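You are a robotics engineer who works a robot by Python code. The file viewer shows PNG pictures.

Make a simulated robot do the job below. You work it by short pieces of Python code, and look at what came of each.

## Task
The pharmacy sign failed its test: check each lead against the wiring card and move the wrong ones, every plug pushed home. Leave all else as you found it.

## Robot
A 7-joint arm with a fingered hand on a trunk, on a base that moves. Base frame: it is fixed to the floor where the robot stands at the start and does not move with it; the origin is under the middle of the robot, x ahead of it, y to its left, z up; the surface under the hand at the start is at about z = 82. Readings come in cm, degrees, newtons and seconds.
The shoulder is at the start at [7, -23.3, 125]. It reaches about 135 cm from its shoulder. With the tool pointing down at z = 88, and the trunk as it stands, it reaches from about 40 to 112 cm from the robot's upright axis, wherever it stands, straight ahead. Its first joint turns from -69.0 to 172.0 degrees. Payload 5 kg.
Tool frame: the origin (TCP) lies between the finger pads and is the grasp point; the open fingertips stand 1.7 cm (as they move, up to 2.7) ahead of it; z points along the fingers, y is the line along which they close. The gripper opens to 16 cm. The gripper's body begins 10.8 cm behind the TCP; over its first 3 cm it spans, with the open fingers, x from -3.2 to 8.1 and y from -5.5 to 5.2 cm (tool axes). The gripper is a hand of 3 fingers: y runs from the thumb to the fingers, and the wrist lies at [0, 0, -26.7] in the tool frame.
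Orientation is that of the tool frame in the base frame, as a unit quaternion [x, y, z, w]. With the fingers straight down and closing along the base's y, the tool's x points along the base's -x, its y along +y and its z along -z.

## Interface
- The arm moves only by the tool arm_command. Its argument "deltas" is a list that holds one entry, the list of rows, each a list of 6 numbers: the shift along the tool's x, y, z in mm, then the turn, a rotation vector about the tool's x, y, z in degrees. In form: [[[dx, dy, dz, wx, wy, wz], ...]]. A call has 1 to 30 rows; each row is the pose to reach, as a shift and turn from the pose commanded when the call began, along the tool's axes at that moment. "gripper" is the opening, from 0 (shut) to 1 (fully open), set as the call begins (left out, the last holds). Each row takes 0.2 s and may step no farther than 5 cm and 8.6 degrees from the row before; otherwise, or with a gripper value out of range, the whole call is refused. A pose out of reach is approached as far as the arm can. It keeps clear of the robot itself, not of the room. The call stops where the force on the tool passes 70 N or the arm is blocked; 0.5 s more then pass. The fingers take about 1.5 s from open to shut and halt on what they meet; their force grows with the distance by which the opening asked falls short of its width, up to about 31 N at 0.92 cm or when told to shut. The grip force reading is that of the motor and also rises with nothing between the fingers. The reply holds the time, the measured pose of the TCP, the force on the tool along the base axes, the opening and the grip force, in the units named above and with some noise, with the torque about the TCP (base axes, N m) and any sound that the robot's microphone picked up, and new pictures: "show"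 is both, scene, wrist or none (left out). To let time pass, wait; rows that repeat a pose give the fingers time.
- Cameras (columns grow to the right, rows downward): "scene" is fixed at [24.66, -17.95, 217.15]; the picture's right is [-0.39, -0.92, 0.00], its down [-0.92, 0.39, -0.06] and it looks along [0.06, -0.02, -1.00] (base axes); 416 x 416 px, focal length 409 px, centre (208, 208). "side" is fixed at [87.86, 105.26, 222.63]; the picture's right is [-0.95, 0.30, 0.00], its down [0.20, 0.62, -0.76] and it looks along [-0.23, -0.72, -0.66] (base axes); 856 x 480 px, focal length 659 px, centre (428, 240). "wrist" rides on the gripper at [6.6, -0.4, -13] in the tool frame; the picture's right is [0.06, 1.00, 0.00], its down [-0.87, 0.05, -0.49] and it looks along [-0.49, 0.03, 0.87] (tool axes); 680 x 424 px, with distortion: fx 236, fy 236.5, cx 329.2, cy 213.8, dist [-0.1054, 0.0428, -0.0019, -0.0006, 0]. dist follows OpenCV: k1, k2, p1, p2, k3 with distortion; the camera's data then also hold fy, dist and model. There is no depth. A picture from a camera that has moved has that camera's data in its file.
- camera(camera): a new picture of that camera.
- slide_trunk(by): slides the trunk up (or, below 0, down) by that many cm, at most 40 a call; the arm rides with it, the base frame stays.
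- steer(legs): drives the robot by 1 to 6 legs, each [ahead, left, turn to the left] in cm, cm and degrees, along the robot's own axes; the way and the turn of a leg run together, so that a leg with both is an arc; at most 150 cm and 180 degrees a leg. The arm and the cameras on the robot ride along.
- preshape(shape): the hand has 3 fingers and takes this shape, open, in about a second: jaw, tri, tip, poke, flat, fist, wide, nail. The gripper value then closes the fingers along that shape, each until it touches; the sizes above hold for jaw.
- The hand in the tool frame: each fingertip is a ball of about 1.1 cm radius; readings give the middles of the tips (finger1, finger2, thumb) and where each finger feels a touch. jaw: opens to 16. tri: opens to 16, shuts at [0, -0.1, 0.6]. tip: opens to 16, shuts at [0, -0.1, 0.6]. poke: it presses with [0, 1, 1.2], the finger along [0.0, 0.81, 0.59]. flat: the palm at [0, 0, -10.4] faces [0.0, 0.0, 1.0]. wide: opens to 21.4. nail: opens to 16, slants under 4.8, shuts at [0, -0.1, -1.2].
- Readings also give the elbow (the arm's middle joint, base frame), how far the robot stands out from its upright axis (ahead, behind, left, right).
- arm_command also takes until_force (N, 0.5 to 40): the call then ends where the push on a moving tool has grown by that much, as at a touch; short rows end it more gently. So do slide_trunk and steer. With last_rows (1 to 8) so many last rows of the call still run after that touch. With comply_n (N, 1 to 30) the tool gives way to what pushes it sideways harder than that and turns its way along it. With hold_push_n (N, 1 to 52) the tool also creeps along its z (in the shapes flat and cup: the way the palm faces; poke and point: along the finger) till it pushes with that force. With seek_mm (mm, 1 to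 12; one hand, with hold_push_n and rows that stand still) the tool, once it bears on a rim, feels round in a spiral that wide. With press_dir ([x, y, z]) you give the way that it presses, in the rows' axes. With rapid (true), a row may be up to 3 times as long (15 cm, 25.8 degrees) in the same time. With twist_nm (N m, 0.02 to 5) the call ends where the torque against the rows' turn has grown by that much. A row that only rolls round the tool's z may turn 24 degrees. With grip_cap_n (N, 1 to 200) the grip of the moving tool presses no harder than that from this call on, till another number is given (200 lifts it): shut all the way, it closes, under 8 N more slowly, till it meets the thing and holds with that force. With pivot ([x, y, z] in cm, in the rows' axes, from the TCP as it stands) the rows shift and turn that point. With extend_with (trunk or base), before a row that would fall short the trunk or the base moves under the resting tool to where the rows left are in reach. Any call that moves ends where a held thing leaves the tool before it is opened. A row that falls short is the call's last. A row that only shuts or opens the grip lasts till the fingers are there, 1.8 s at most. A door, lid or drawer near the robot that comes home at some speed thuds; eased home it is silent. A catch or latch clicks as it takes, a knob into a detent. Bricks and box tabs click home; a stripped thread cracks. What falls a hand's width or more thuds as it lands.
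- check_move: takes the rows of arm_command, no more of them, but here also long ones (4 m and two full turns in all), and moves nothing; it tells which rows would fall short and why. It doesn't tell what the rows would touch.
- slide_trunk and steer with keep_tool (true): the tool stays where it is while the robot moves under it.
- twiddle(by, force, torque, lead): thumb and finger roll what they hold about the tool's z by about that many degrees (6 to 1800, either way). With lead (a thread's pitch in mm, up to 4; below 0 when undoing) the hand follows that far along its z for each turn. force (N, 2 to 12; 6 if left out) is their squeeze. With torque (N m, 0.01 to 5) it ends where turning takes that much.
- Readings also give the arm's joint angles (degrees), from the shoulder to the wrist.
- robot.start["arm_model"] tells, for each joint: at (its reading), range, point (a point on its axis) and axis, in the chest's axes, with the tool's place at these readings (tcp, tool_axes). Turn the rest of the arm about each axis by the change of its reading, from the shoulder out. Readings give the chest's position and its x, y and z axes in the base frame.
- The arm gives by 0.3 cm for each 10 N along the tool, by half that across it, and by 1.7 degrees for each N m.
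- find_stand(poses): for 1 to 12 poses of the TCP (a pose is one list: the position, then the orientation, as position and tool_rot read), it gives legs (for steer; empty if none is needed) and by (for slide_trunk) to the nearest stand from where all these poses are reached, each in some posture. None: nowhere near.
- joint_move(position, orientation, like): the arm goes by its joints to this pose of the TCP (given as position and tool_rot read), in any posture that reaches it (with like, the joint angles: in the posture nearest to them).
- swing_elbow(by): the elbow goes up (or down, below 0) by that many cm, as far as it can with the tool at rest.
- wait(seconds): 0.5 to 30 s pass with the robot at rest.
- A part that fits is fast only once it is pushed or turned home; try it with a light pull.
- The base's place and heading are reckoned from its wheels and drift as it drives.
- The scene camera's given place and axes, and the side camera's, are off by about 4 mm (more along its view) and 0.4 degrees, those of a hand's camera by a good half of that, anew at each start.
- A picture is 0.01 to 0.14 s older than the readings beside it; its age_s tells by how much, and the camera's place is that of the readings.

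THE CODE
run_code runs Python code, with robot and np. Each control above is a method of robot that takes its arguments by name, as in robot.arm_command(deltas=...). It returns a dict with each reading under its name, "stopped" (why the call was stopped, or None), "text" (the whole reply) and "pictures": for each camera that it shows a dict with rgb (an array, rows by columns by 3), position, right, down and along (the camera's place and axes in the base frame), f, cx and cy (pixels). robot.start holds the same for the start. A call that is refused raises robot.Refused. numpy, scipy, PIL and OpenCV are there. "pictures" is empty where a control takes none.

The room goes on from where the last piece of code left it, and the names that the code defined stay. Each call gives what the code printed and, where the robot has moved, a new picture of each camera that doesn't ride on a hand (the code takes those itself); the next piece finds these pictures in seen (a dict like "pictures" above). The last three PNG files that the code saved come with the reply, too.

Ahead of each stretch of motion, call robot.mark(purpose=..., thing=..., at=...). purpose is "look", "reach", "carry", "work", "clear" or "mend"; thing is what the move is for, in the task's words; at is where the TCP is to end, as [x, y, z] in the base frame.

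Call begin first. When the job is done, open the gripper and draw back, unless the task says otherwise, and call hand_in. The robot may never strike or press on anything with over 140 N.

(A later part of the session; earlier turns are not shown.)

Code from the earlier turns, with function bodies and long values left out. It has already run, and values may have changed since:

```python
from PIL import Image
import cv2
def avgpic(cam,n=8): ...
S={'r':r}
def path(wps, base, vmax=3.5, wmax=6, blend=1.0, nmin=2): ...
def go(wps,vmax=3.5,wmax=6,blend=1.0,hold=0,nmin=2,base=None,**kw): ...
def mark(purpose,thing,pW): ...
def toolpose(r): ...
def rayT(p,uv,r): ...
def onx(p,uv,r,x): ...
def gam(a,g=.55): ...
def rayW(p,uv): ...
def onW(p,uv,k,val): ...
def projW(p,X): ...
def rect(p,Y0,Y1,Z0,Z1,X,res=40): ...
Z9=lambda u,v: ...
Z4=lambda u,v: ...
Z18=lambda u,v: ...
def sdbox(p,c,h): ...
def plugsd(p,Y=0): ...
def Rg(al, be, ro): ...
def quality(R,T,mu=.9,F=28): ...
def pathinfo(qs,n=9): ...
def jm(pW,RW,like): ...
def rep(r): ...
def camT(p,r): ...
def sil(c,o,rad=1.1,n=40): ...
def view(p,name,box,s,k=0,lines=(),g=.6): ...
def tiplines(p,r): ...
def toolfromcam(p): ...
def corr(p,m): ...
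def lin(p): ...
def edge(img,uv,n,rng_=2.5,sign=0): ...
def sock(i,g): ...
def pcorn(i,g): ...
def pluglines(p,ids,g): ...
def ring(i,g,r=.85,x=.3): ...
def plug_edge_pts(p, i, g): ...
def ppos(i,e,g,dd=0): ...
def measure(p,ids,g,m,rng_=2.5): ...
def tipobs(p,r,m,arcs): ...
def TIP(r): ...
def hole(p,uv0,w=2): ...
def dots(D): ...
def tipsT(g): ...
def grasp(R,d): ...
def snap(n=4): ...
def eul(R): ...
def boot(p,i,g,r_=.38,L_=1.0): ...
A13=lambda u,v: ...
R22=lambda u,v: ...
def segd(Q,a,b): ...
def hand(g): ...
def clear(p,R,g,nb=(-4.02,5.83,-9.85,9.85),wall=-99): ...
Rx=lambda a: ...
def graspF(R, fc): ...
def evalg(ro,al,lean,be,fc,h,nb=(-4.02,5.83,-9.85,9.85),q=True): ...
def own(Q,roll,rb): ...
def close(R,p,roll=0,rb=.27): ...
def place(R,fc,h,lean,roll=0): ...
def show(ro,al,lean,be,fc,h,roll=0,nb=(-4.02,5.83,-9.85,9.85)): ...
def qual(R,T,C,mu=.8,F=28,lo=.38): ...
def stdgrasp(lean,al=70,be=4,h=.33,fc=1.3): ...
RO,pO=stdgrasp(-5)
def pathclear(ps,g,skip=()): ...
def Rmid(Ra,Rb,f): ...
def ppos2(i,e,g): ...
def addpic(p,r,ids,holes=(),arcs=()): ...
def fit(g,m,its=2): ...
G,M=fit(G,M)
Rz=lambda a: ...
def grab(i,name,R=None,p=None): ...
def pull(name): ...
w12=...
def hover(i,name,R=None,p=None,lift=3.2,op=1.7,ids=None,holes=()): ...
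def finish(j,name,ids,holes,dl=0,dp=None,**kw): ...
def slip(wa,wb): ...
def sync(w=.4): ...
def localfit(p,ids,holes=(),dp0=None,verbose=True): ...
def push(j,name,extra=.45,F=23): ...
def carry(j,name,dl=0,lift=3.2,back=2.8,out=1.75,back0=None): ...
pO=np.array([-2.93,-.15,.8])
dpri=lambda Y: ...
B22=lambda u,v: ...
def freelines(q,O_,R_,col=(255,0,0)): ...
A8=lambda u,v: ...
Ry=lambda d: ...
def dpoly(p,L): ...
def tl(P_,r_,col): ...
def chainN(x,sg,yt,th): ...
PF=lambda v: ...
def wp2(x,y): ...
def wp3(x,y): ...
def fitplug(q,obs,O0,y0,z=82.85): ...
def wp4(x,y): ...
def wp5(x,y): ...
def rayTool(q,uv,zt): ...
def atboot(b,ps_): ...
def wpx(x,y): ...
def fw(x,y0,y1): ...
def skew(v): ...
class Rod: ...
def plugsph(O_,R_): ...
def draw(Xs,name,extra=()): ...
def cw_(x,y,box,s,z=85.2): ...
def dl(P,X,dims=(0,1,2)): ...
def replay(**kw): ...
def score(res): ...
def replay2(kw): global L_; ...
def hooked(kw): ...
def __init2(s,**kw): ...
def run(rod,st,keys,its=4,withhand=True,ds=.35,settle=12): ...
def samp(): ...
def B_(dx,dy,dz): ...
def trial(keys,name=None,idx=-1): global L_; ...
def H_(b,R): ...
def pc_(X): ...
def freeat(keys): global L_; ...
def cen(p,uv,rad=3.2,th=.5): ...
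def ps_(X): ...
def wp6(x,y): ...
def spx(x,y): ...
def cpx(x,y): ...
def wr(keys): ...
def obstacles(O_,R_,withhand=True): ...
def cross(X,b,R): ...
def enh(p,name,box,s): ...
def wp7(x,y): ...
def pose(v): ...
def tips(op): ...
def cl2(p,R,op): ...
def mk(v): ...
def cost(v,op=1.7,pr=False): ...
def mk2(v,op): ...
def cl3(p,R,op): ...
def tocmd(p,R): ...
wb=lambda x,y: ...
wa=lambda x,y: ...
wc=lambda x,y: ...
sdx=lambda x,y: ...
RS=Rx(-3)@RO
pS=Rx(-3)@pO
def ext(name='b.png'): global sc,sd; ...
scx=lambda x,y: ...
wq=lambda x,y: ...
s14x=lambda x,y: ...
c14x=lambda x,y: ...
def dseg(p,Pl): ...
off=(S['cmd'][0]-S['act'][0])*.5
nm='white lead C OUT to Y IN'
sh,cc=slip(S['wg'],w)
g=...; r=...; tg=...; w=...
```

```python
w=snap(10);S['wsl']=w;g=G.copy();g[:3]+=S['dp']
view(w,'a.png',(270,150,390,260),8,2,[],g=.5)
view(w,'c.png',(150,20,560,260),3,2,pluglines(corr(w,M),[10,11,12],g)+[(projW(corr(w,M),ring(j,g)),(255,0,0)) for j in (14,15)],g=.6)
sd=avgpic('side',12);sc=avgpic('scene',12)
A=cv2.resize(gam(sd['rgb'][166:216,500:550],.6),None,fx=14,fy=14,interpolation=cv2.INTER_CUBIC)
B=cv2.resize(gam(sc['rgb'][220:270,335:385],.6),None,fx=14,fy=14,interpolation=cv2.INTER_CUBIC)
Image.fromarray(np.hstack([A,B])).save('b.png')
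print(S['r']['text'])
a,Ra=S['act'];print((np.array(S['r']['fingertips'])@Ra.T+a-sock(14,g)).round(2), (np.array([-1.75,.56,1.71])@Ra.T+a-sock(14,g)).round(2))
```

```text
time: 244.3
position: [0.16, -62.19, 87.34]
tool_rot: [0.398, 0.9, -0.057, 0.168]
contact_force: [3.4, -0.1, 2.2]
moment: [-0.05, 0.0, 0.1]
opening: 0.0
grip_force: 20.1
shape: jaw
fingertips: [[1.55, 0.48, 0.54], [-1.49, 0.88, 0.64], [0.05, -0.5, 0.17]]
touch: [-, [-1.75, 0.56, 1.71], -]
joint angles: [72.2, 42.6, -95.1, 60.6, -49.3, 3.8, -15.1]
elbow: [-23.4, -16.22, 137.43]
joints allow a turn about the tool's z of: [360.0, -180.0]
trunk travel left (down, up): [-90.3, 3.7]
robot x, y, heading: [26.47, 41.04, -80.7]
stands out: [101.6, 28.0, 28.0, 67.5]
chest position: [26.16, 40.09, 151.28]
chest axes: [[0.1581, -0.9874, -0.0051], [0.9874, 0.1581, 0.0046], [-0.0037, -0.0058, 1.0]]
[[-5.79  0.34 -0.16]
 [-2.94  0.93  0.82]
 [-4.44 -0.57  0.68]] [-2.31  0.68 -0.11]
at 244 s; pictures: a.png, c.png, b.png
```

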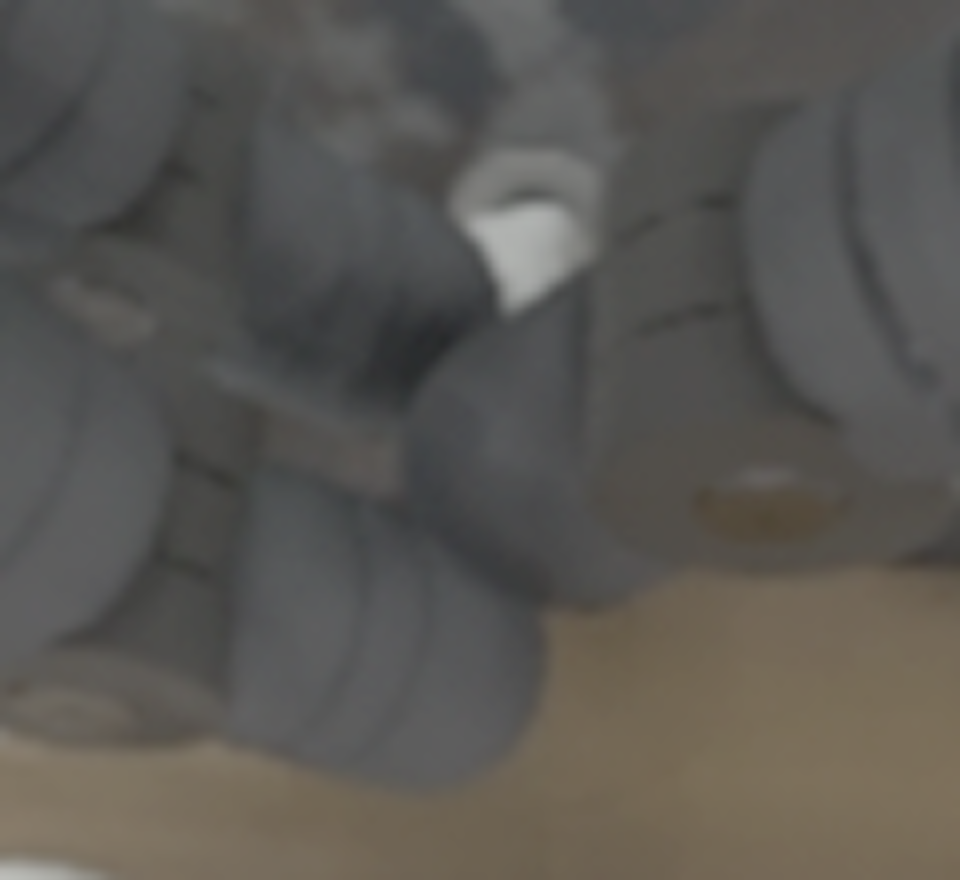

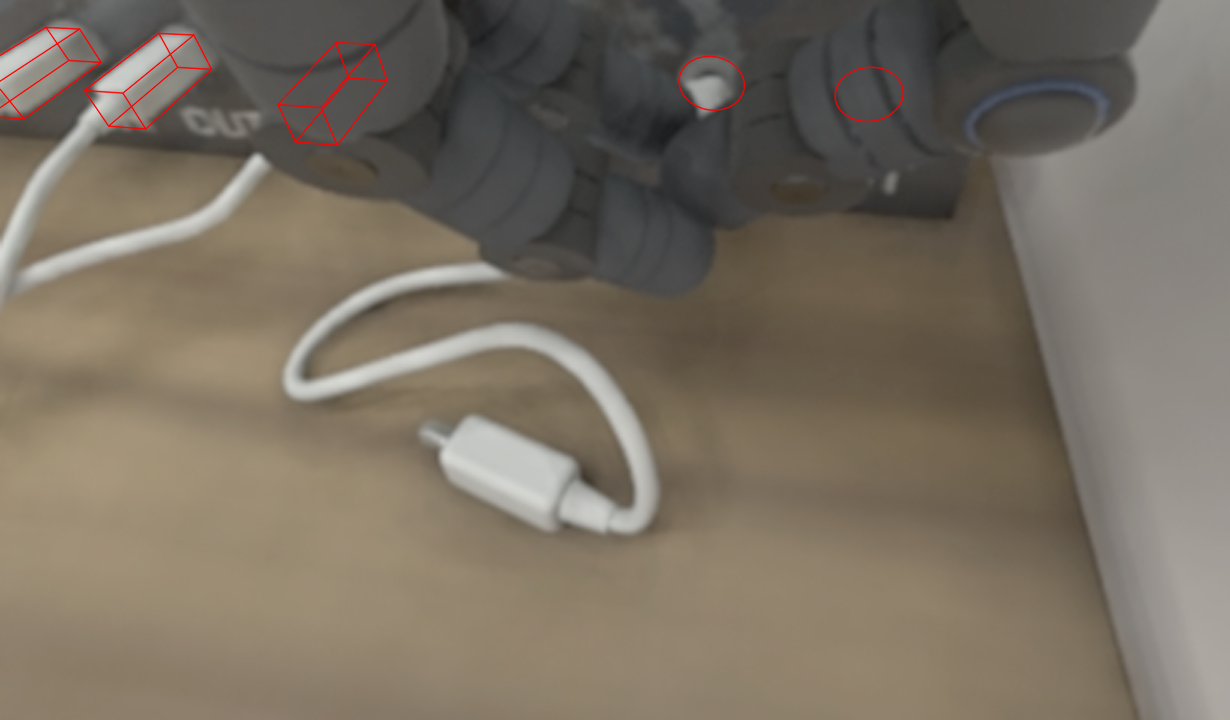

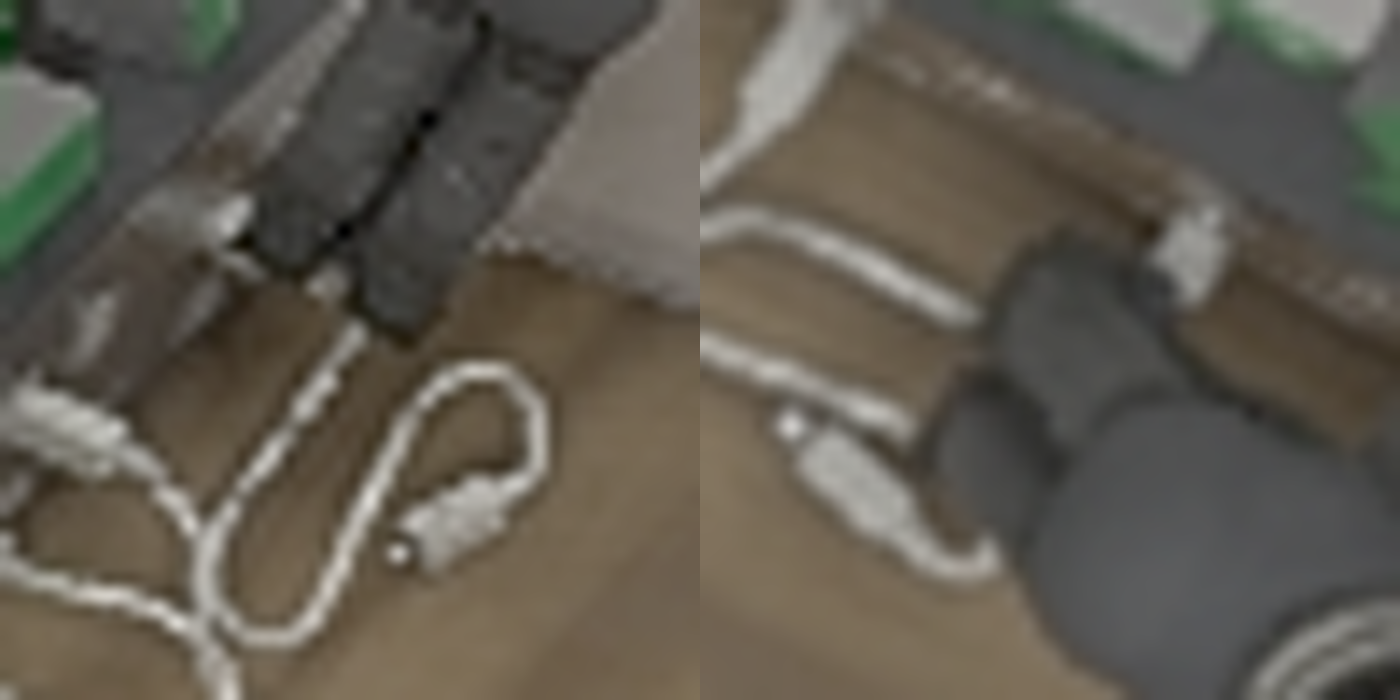

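```python
sync();c,Rc=S['cmd']
wps=[(c+[.3,0,.8],Rc),(c+[.7,0,2.0],Rc)]
mark('mend',nm,wps[-1][0])
r=go(wps,vmax=.8)
w=snap(10);sync();S['wl']=w;g=G.copy();g[:3]+=S['dp']
view(w,'a.png',(270,110,400,230),8,2,[],g=.5)
view(w,'c.png',(150,20,560,260),3,2,pluglines(corr(w,M),[10,11,12],g)+[(projW(corr(w,M),ring(j,g)),(255,0,0)) for j in (14,15)],g=.6)
def ext2(name='b.png'):
    global sd,sc
    sd=avgpic('side',12);sc=avgpic('scene',12)
    A=cv2.resize(gam(sd['rgb'][166:216,500:550],.6),None,fx=14,fy=14,interpolation=cv2.INTER_CUBIC)
    B=cv2.resize(gam(sc['rgb'][220:270,335:385],.6),None,fx=14,fy=14,interpolation=cv2.INTER_CUBIC)
    Image.fromarray(np.hstack([A,B])).save(name)
ext2()
```

```text
act-cmd [ 0.04 -0.08  0.03] [-0.  -0.2  0.2]
t 246.1 stop stopped in row 4: the held thing left the tool; the commanded pose is now the measured one p [ -2.42 -69.24  89.  ] al/be/ro [  70.1    9.1 -174.6] F [-2.  -0.1 -0.8] M [ 0.03  0.05 -0.02] open 0.0 grip 13.1 elb [-53. -59. 138.] q [73, 43, -95, 61, -51, 4, -14] tips [[1.55, 0.48, 0.54], [-1.54, 0.55, 0.49], [0.02, -0.39, 0.2]]
   > stopped in row 4: the held thing left the tool; the commanded pose is now the measured one
at 247 s; pictures: scene, side, a.png, c.png, b.png
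```

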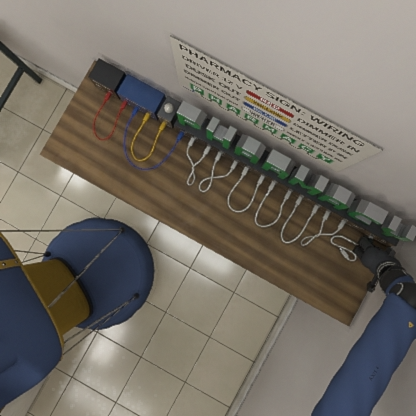

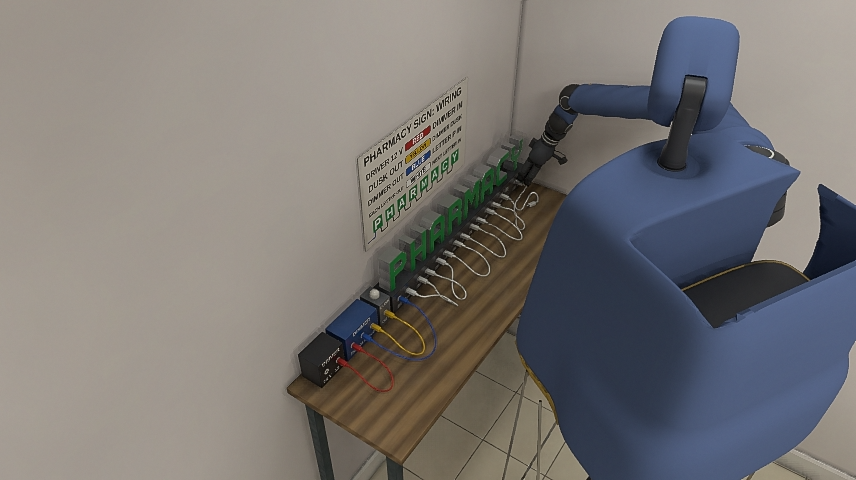

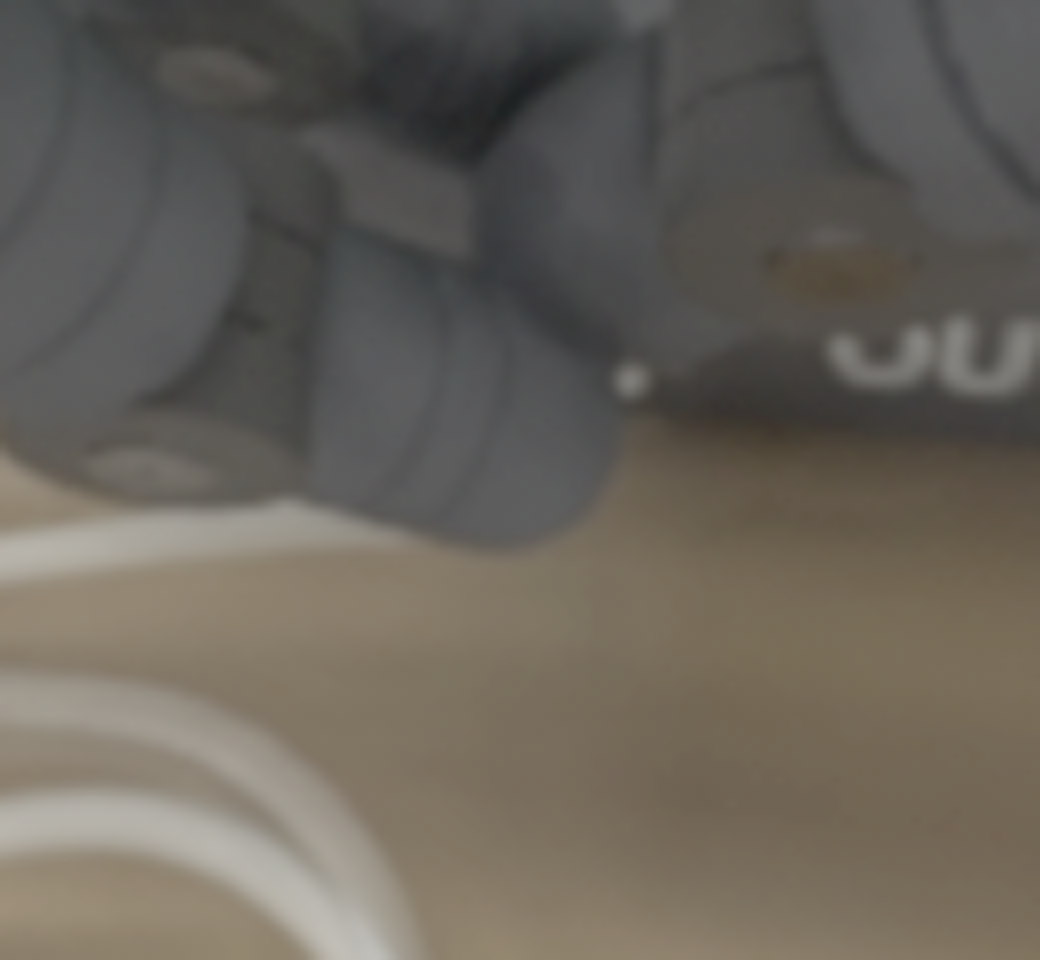

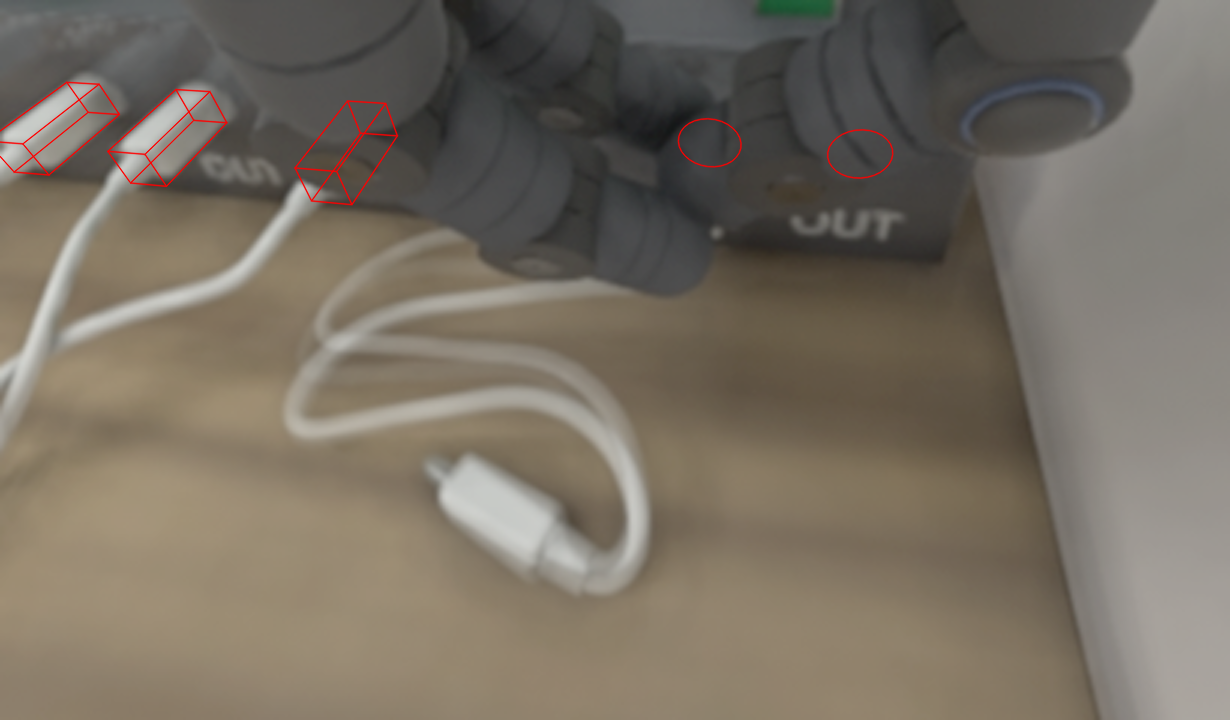

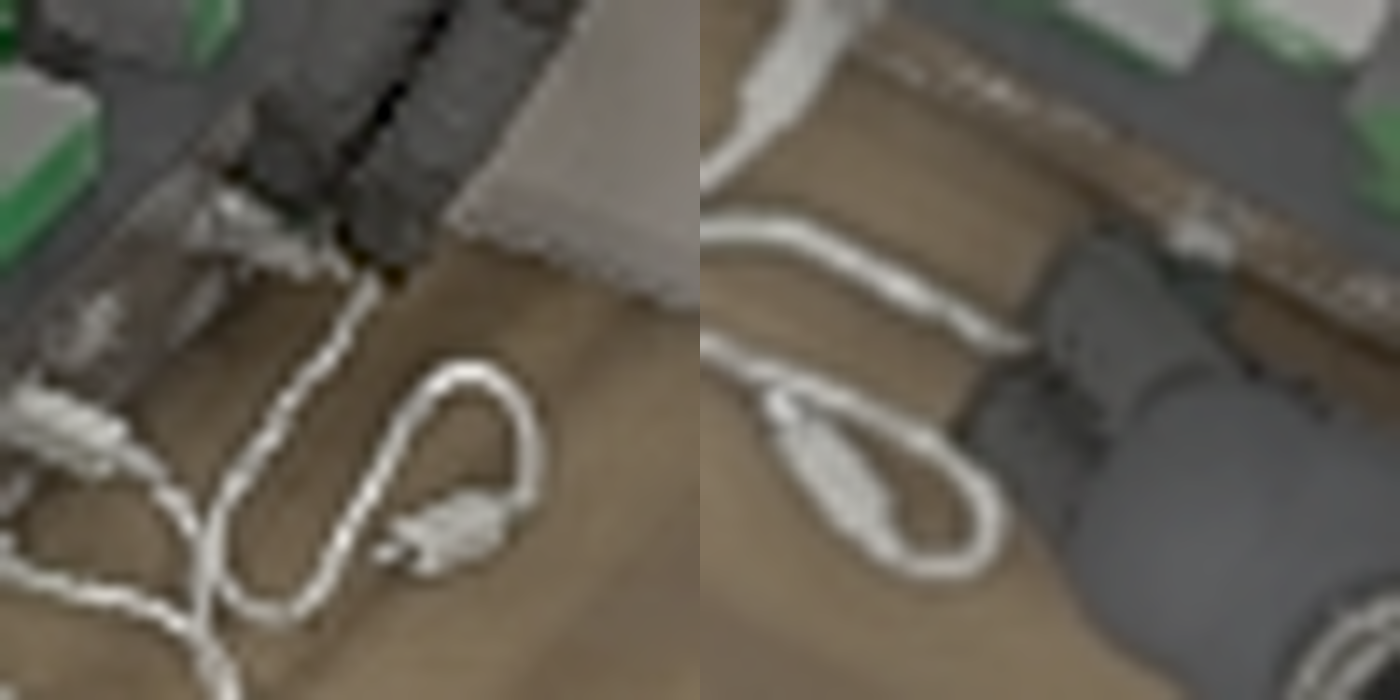

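```python
RS=Rx(-1)@RO;pS=Rx(-1)@pO
tg=sock(14,G)+S['dp']+pS
print(pathclear([(tg+[.15,0,-.2],RS)],2.2,skip=(13,14)).round(2))
mark('mend',nm,tg+[0,0,1.7])
r=go([(tg+[0,0,1.75],RS)],vmax=.8,gripper=2.4/16,nmin=3)
w=snap(10);sync();S['wl']=w;g=G.copy();g[:3]+=S['dp']
view(w,'a.png',(270,130,400,230),8,2,[],g=.6)
view(w,'c.png',(270,130,400,230),8,2,pluglines(corr(w,M),[14],g)+[(projW(corr(w,M),ring(j,g)),(255,0,0)) for j in (14,15)],g=.6)
view(S['wh'],'b.png',(270,110,400,210),8,2,pluglines(corr(S['wh'],M),[14],g)+[(projW(corr(S['wh'],M),ring(j,g)),(255,0,0)) for j in (14,15)],g=.6)
```

```text
[[3.18 0.55 4.49 4.69 1.21]]
t 247.6 stop None p [ -1.15 -69.33  88.96] al/be/ro [  69.2   14.1 -169.4] F [-0.1  0.6 -0.1] M [0.02 0.02 0.  ] open 2.37 grip 0.0 elb [-52. -59. 138.] q [73, 41, -94, 57, -51, 7, -16] tips [[1.46, 2.16, 0.6], [-1.54, 2.14, 0.59], [-0.08, -2.35, 0.58]]
   act-cmd [ 0.01 -0.04 -0.09] [-0.1 -0.3  0.1]
at 248 s; pictures: scene, side, a.png, c.png, b.png
```

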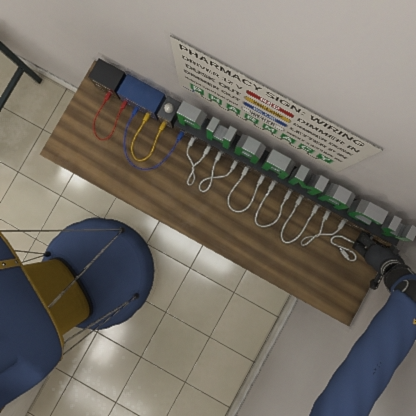

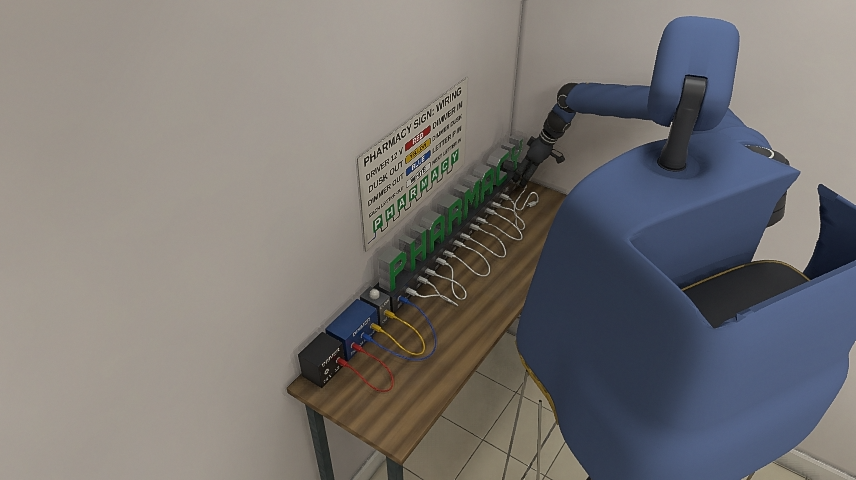

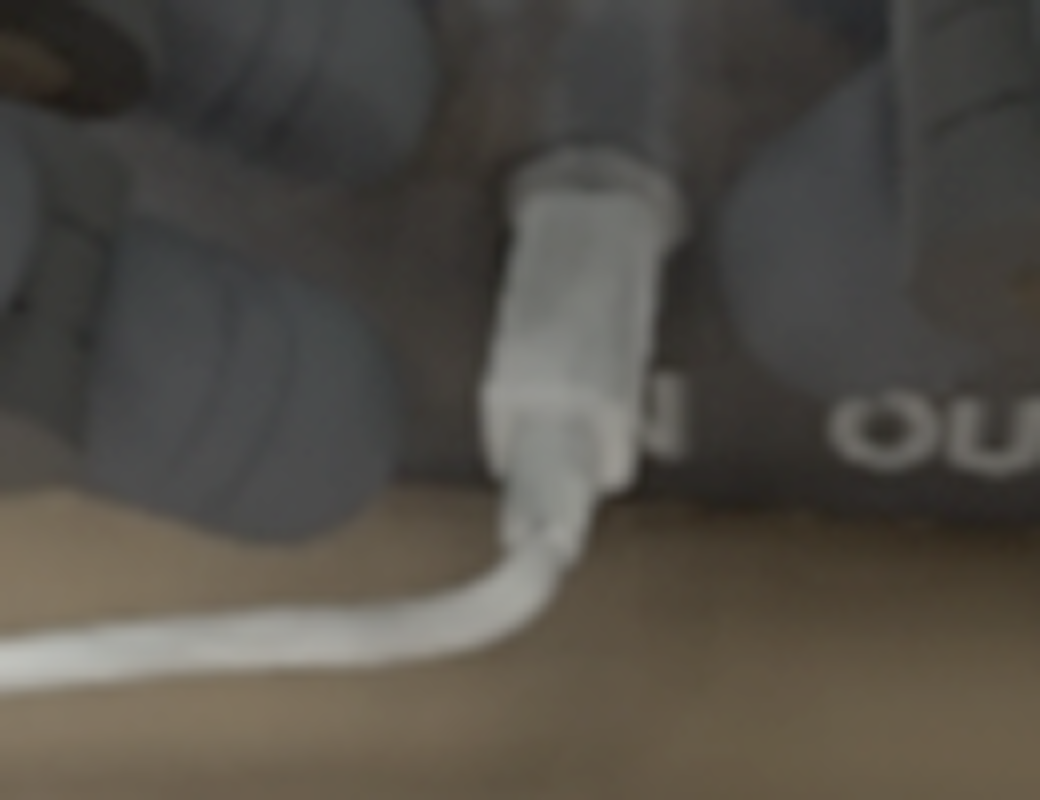

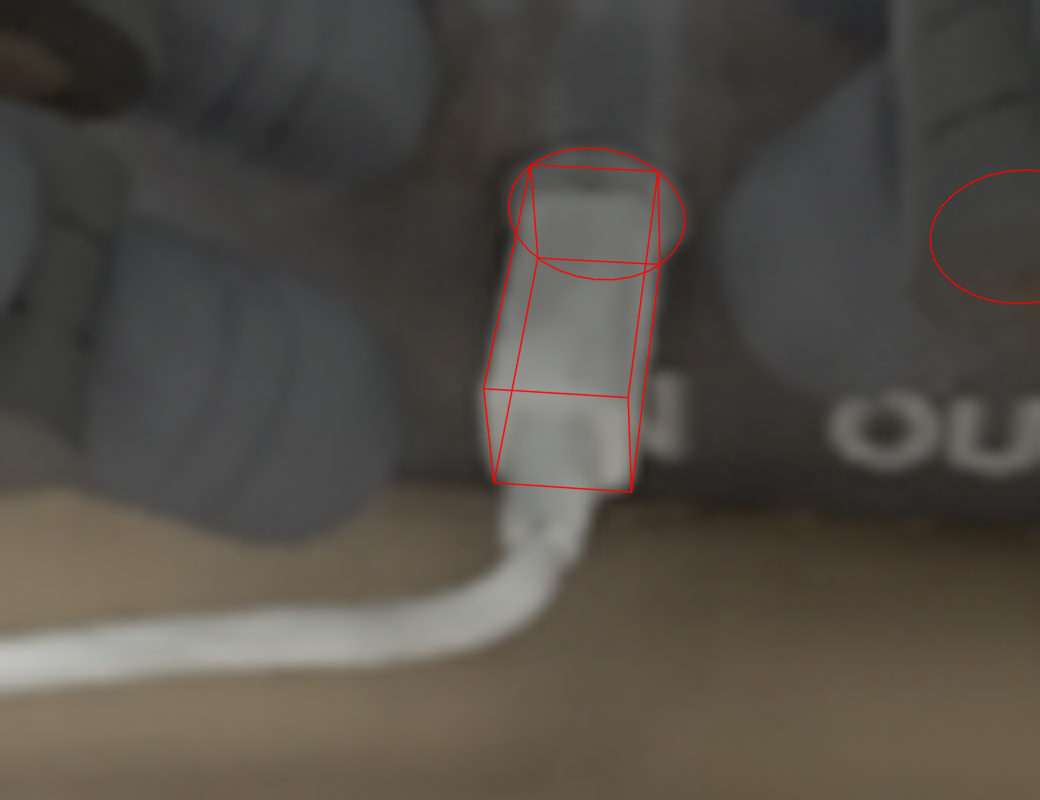

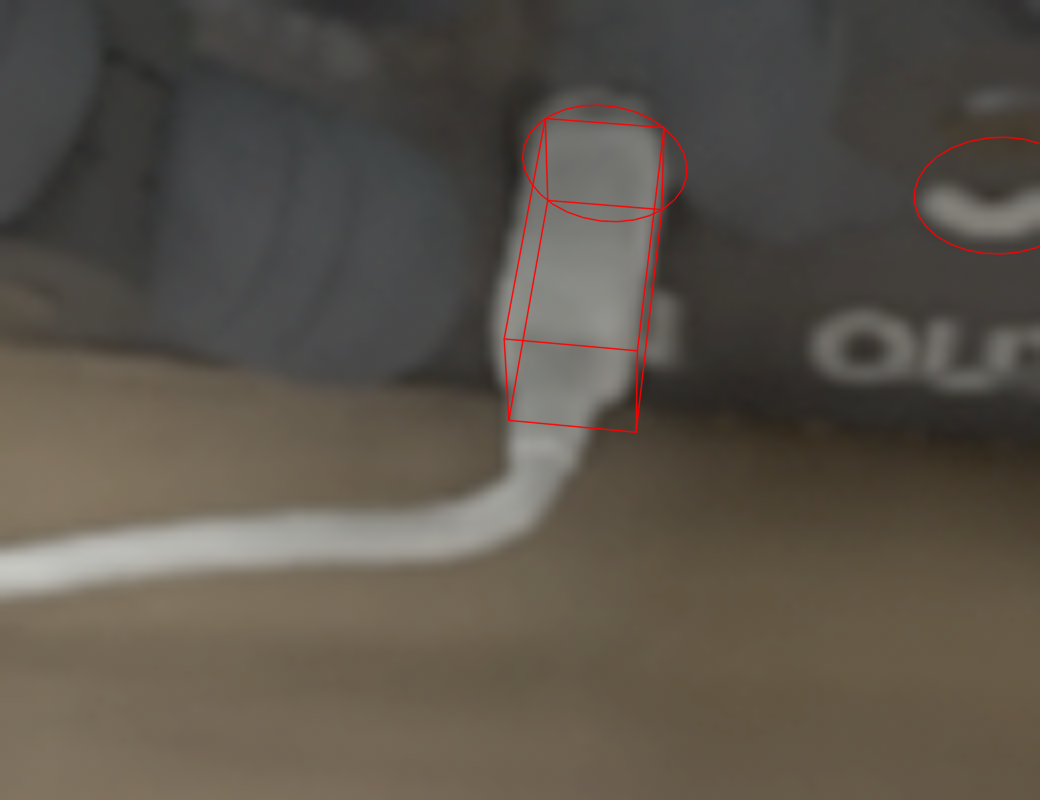

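```python
S['dp']=np.array([-.12,.1,.13]);s14n=sock(14,G)+S['dp'];s13m=sock(13,G)+S['dp']
RS=Rx(-1.5)@Ry(6)@RO
T=tips(1.1)@RS.T
pS=np.array([-2.55,0,-.15])-T[2]*[1,0,1];pS[1]=-.08
print((T+pS).round(2),pS.round(2))
for dr in (0,3,6,9,12):
    Q=Rx(dr);print(dr,pathclear([(s13m+Q@pS,Q@RS),(s13m+Q@pS+[-1.75,0,0],Q@RS)],.9,skip=(13,14)).round(2).tolist(),pathclear([(s13m+Q@pS,Q@RS)],1.8,skip=(13,14)).round(2).tolist())
tg=s14n+[-.2,0,0]+pS
wps=[(tg+[.3,0,1.2],RS),(tg+[.3,0,.15],RS),(tg,RS)]
ps=path(wps,S['cmd'],.7,4,.25);print(np.c_[np.array([p for p,R in ps])-s14n,pathclear(ps,2.4,skip=(13,14))].round(2))
```

```text
[[-4.18  1.51 -0.41]
 [-1.27  1.64  0.33]
 [-2.55 -1.8  -0.15]] [-2.78 -0.08  0.45]
0 [[3.12, 0.47, 0.14, 0.3, 7.26], [3.12, 2.22, 0.21, 0.58, 7.26]] [[3.09, 0.49, -0.15, 0.03, 7.17]]
3 [[3.03, 0.47, 0.27, 0.42, 6.14], [3.03, 2.22, 0.33, 0.71, 6.14]] [[2.98, 0.49, -0.01, 0.15, 6.14]]
6 [[2.94, 0.47, 0.4, 0.52, 4.78], [2.94, 2.22, 0.45, 0.84, 4.78]] [[2.87, 0.49, 0.11, 0.24, 4.78]]
9 [[2.86, 0.47, 0.53, 0.63, 3.43], [2.86, 2.22, 0.57, 0.96, 3.43]] [[2.76, 0.49, 0.24, 0.34, 3.43]]
12 [[2.77, 0.47, 0.65, 0.72, 2.1], [2.77, 2.22, 0.68, 1.07, 2.1]] [[2.65, 0.49, 0.36, 0.43, 2.1]]
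[[-2.84 -0.13  2.22  4.84  0.62  5.17  5.31  1.21]
 [-2.72 -0.09  1.79  4.41  0.49  4.89  5.09  1.26]
 [-2.68 -0.08  1.2   3.81  0.45  4.58  4.84  1.28]
 [-2.7  -0.08  0.68  3.29  0.47  4.34  4.62  1.28]
 [-2.98 -0.08  0.45  3.06  0.75  4.24  4.59  1.28]]
at 248 s; pictures: none, as the robot has not moved
```

```python
mark('mend',nm,tg)
r=go(wps,.7,4,.25,until_force=4)
w=snap(8);sync();print('act-tg',(S['act'][0]-tg).round(2));S['wl2']=w
g=G.copy();g[:3]+=S['dp']
view(w,'a.png',(270,150,400,250),8,2,[],g=.6)
view(w,'c.png',(270,150,400,250),8,2,pluglines(corr(w,M),[14],g)+[(projW(corr(w,M),ring(j,g)),(255,0,0)) for j in (14,15)],g=.6)
```

```text
t 249.1 stop None p [ -1.08 -69.21  86.87] al/be/ro [  75.2   18.3 -164.6] F [ 0.1 -0.6  0.7] M [0.02 0.03 0.03] open 2.41 grip 0.0 elb [-47. -56. 138.] q [74, 36, -97, 50, -56, 8, -16] tips [[1.46, 2.16, 0.6], [-1.51, 2.16, 0.66], [-0.08, -2.35, 0.58]]
   act-cmd [ 0.1  -0.04 -0.01] [-0.1  0.  -0. ]
act-tg [ 0.1  -0.04 -0.01]
at 249 s; pictures: scene, side, a.png, c.png
```

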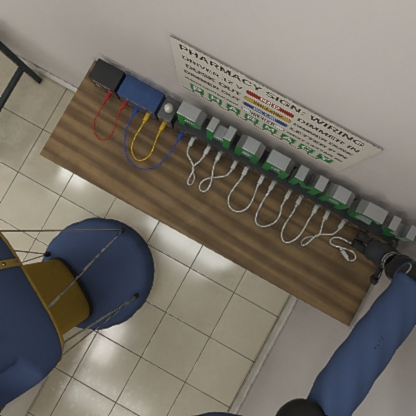

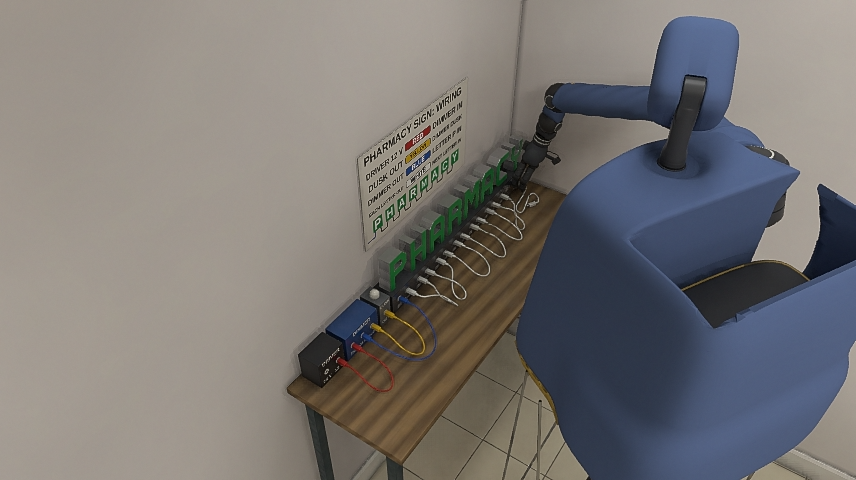

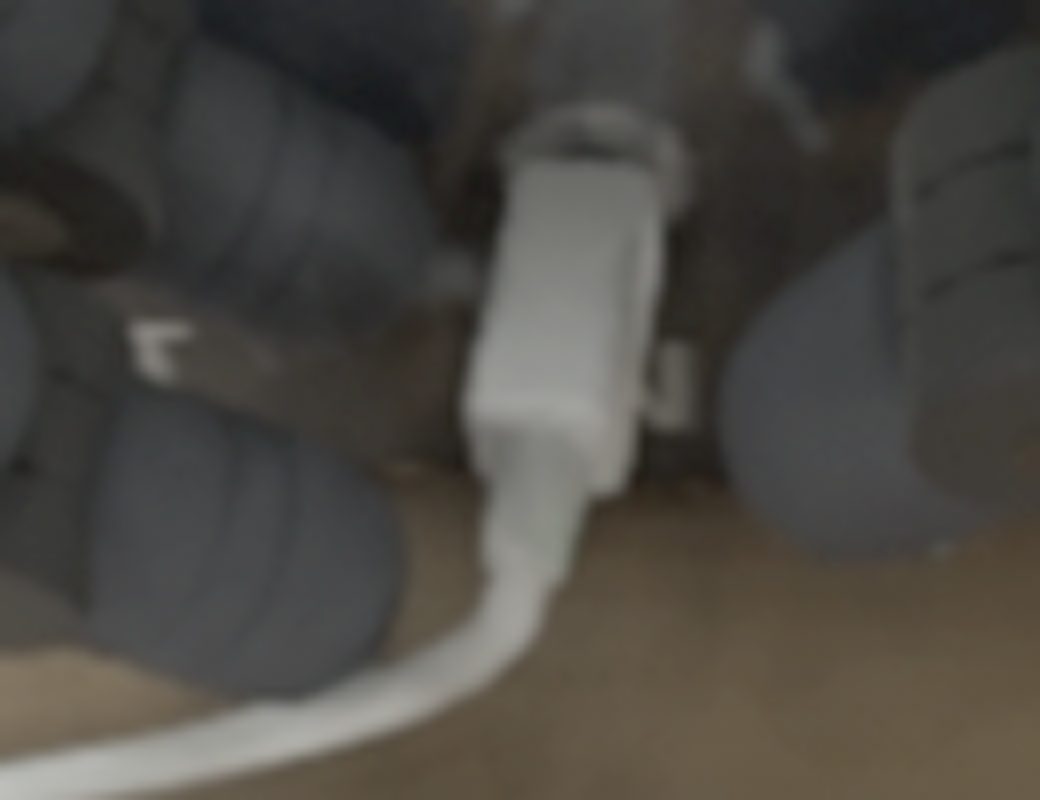

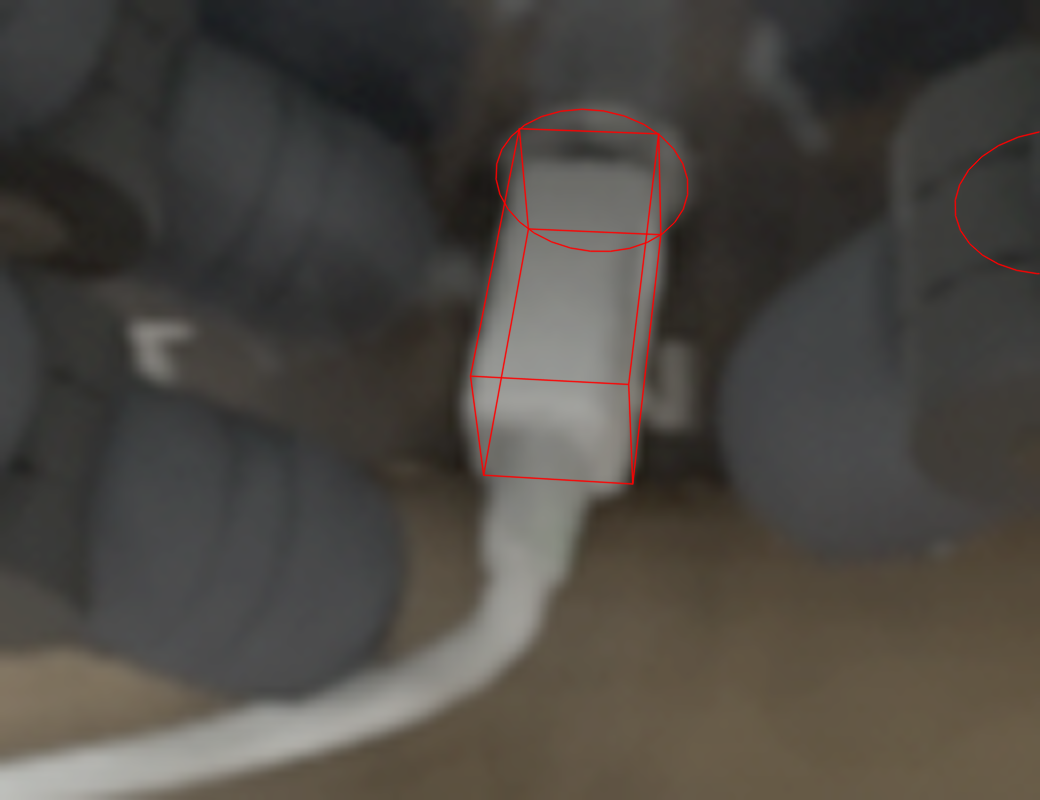

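```python
c,Rc=S['cmd']
mark('mend',nm,c+[-.17,0,0])
r=go([(c+[-.19,0.03,0],Rc)],nmin=1)
r=rep(robot.arm_command(deltas=[[[0]*6]],gripper=0,grip_cap_n=22))
w=snap(6);S['wg']=w;S['rel']=(S['act'][0]-s14n+[.27,0,0],S['act'][1].copy());print('   rel',S['rel'][0].round(2),'plan',pS.round(2));sync()
view(w,'g.png',(270,150,400,250),8,2,g=.6)
view(w,'c.png',(270,150,400,250),8,2,freelines(corr(w,M),s14n+[-.27,0,0],np.eye(3)),g=.6)
```

```text
t 249.9 stop None p [ -1.41 -69.11  86.81] al/be/ro [  75.2   18.3 -164.6] F [ 0.8 -0.5  1.1] M [0.01 0.   0.01] open 2.43 grip 0.1 elb [-48. -57. 138.] q [74, 36, -97, 51, -56, 8, -16] tips [[1.46, 2.29, 0.67], [-1.51, 2.16, 0.66], [-0.08, -2.35, 0.58]]
t 251.2 stop None p [ -1.4  -69.08  86.79] al/be/ro [  75.2   18.2 -164.5] F [0.5 0.8 0.2] M [-0.01  0.01 -0.03] open 0.64 grip 0.0 elb [-47. -57. 138.] q [74, 36, -97, 51, -56, 8, -16] tips [[1.45, 0.97, 0.72], [-1.5, 1.43, 0.67], [0.0, -1.9, 0.5]]
   > mean force: [0.21, 0.15, 0.41]
   > touch: [-, [-1.42, 0.36, 0.6], [-0.01, -0.89, 0.57]]
   rel [-2.86  0.03  0.39] plan [-2.78 -0.08  0.45]
   act-cmd [-0.01  0.1  -0.07] [ 0.   0.1 -0.1]
at 252 s; pictures: scene, side, g.png, c.png
```

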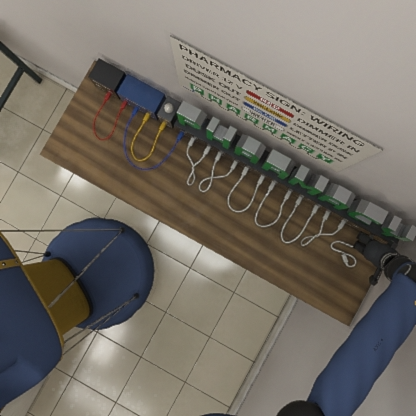

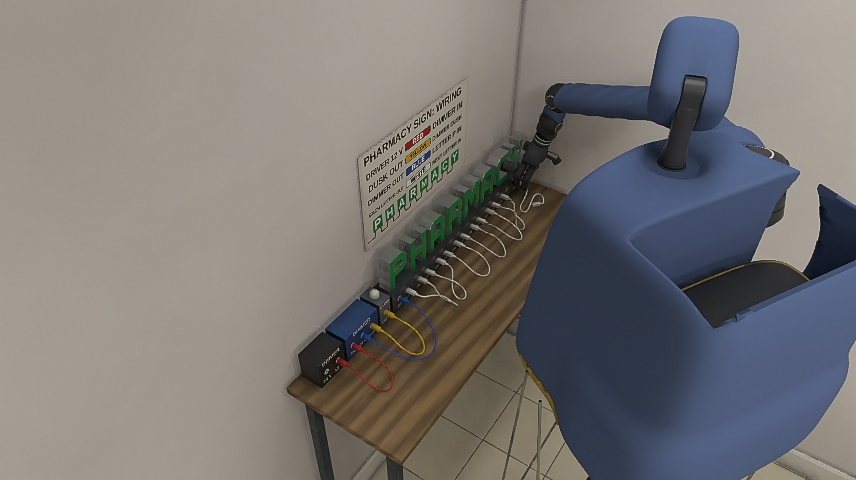

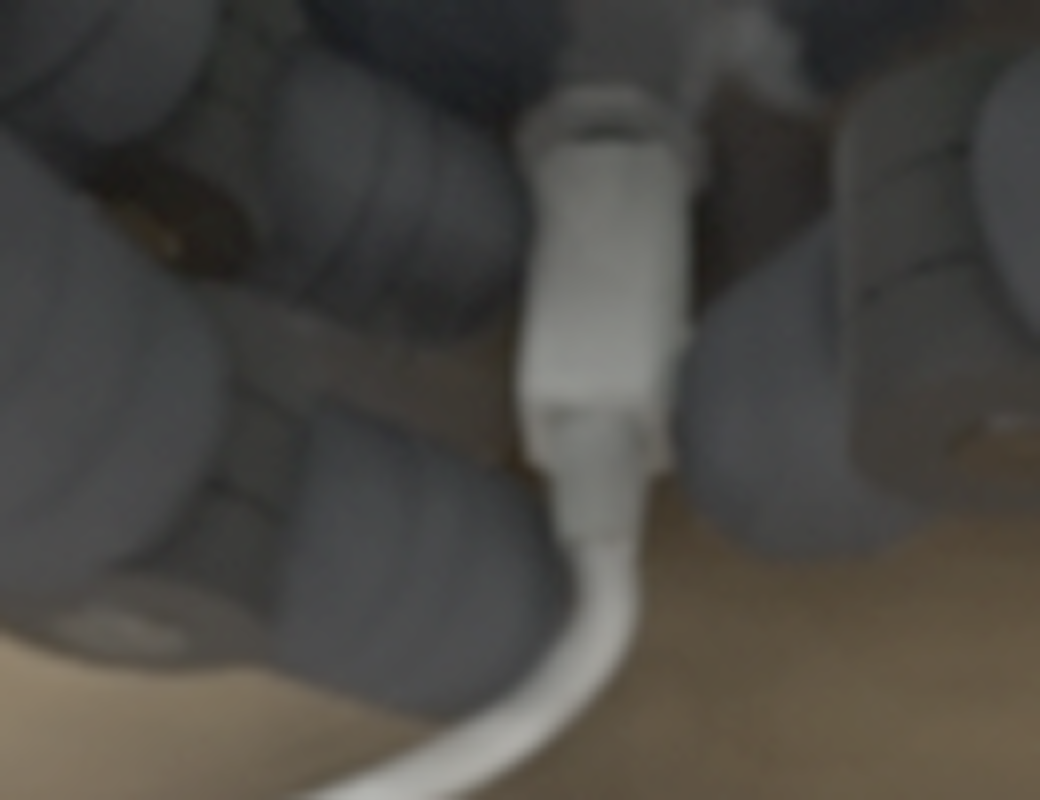

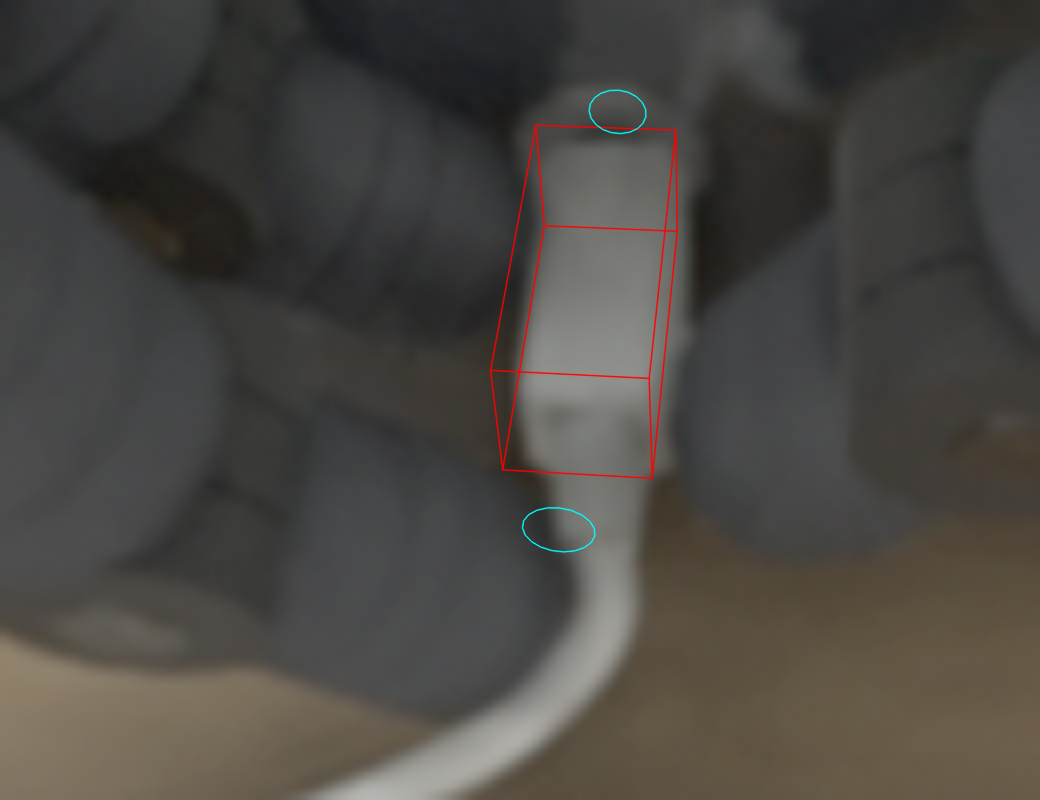

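```python
r=rep(robot.arm_command(deltas=[[[0]*6]],gripper=0,grip_cap_n=22))
w=snap(6);S['wg']=w;S['rel']=(S['act'][0]-s14n+[.35,0,0],S['act'][1].copy());print('   rel',S['rel'][0].round(2));sync()
view(w,'g.png',(270,150,400,250),8,2,g=.6)
view(w12,'a.png',(270,150,400,250),8,2,g=.6)
```

```text
t 252.2 stop None p [ -1.39 -69.1   86.78] al/be/ro [  75.2   18.2 -164.5] F [ 1.6 -0.9 -0.1] M [ 0.03 -0.01 -0.01] open 0.68 grip 22.0 elb [-48. -57. 138.] q [74, 36, -97, 51, -56, 8, -16] tips [[1.57, 0.72, 0.5], [-1.48, 1.2, 0.52], [-0.01, -1.71, 0.46]]
   > mean force: [0.27, -0.66, 0.13]
   > touch: [[1.36, 0.0, 0.38], [-1.49, 0.36, 0.44], [0.0, -0.83, 0.5]]
   rel [-2.77  0.01  0.36]
   act-cmd [ 0.01  0.04 -0.06] [-0.   0.1 -0.1]
at 252 s; pictures: scene, side, g.png, a.png
```

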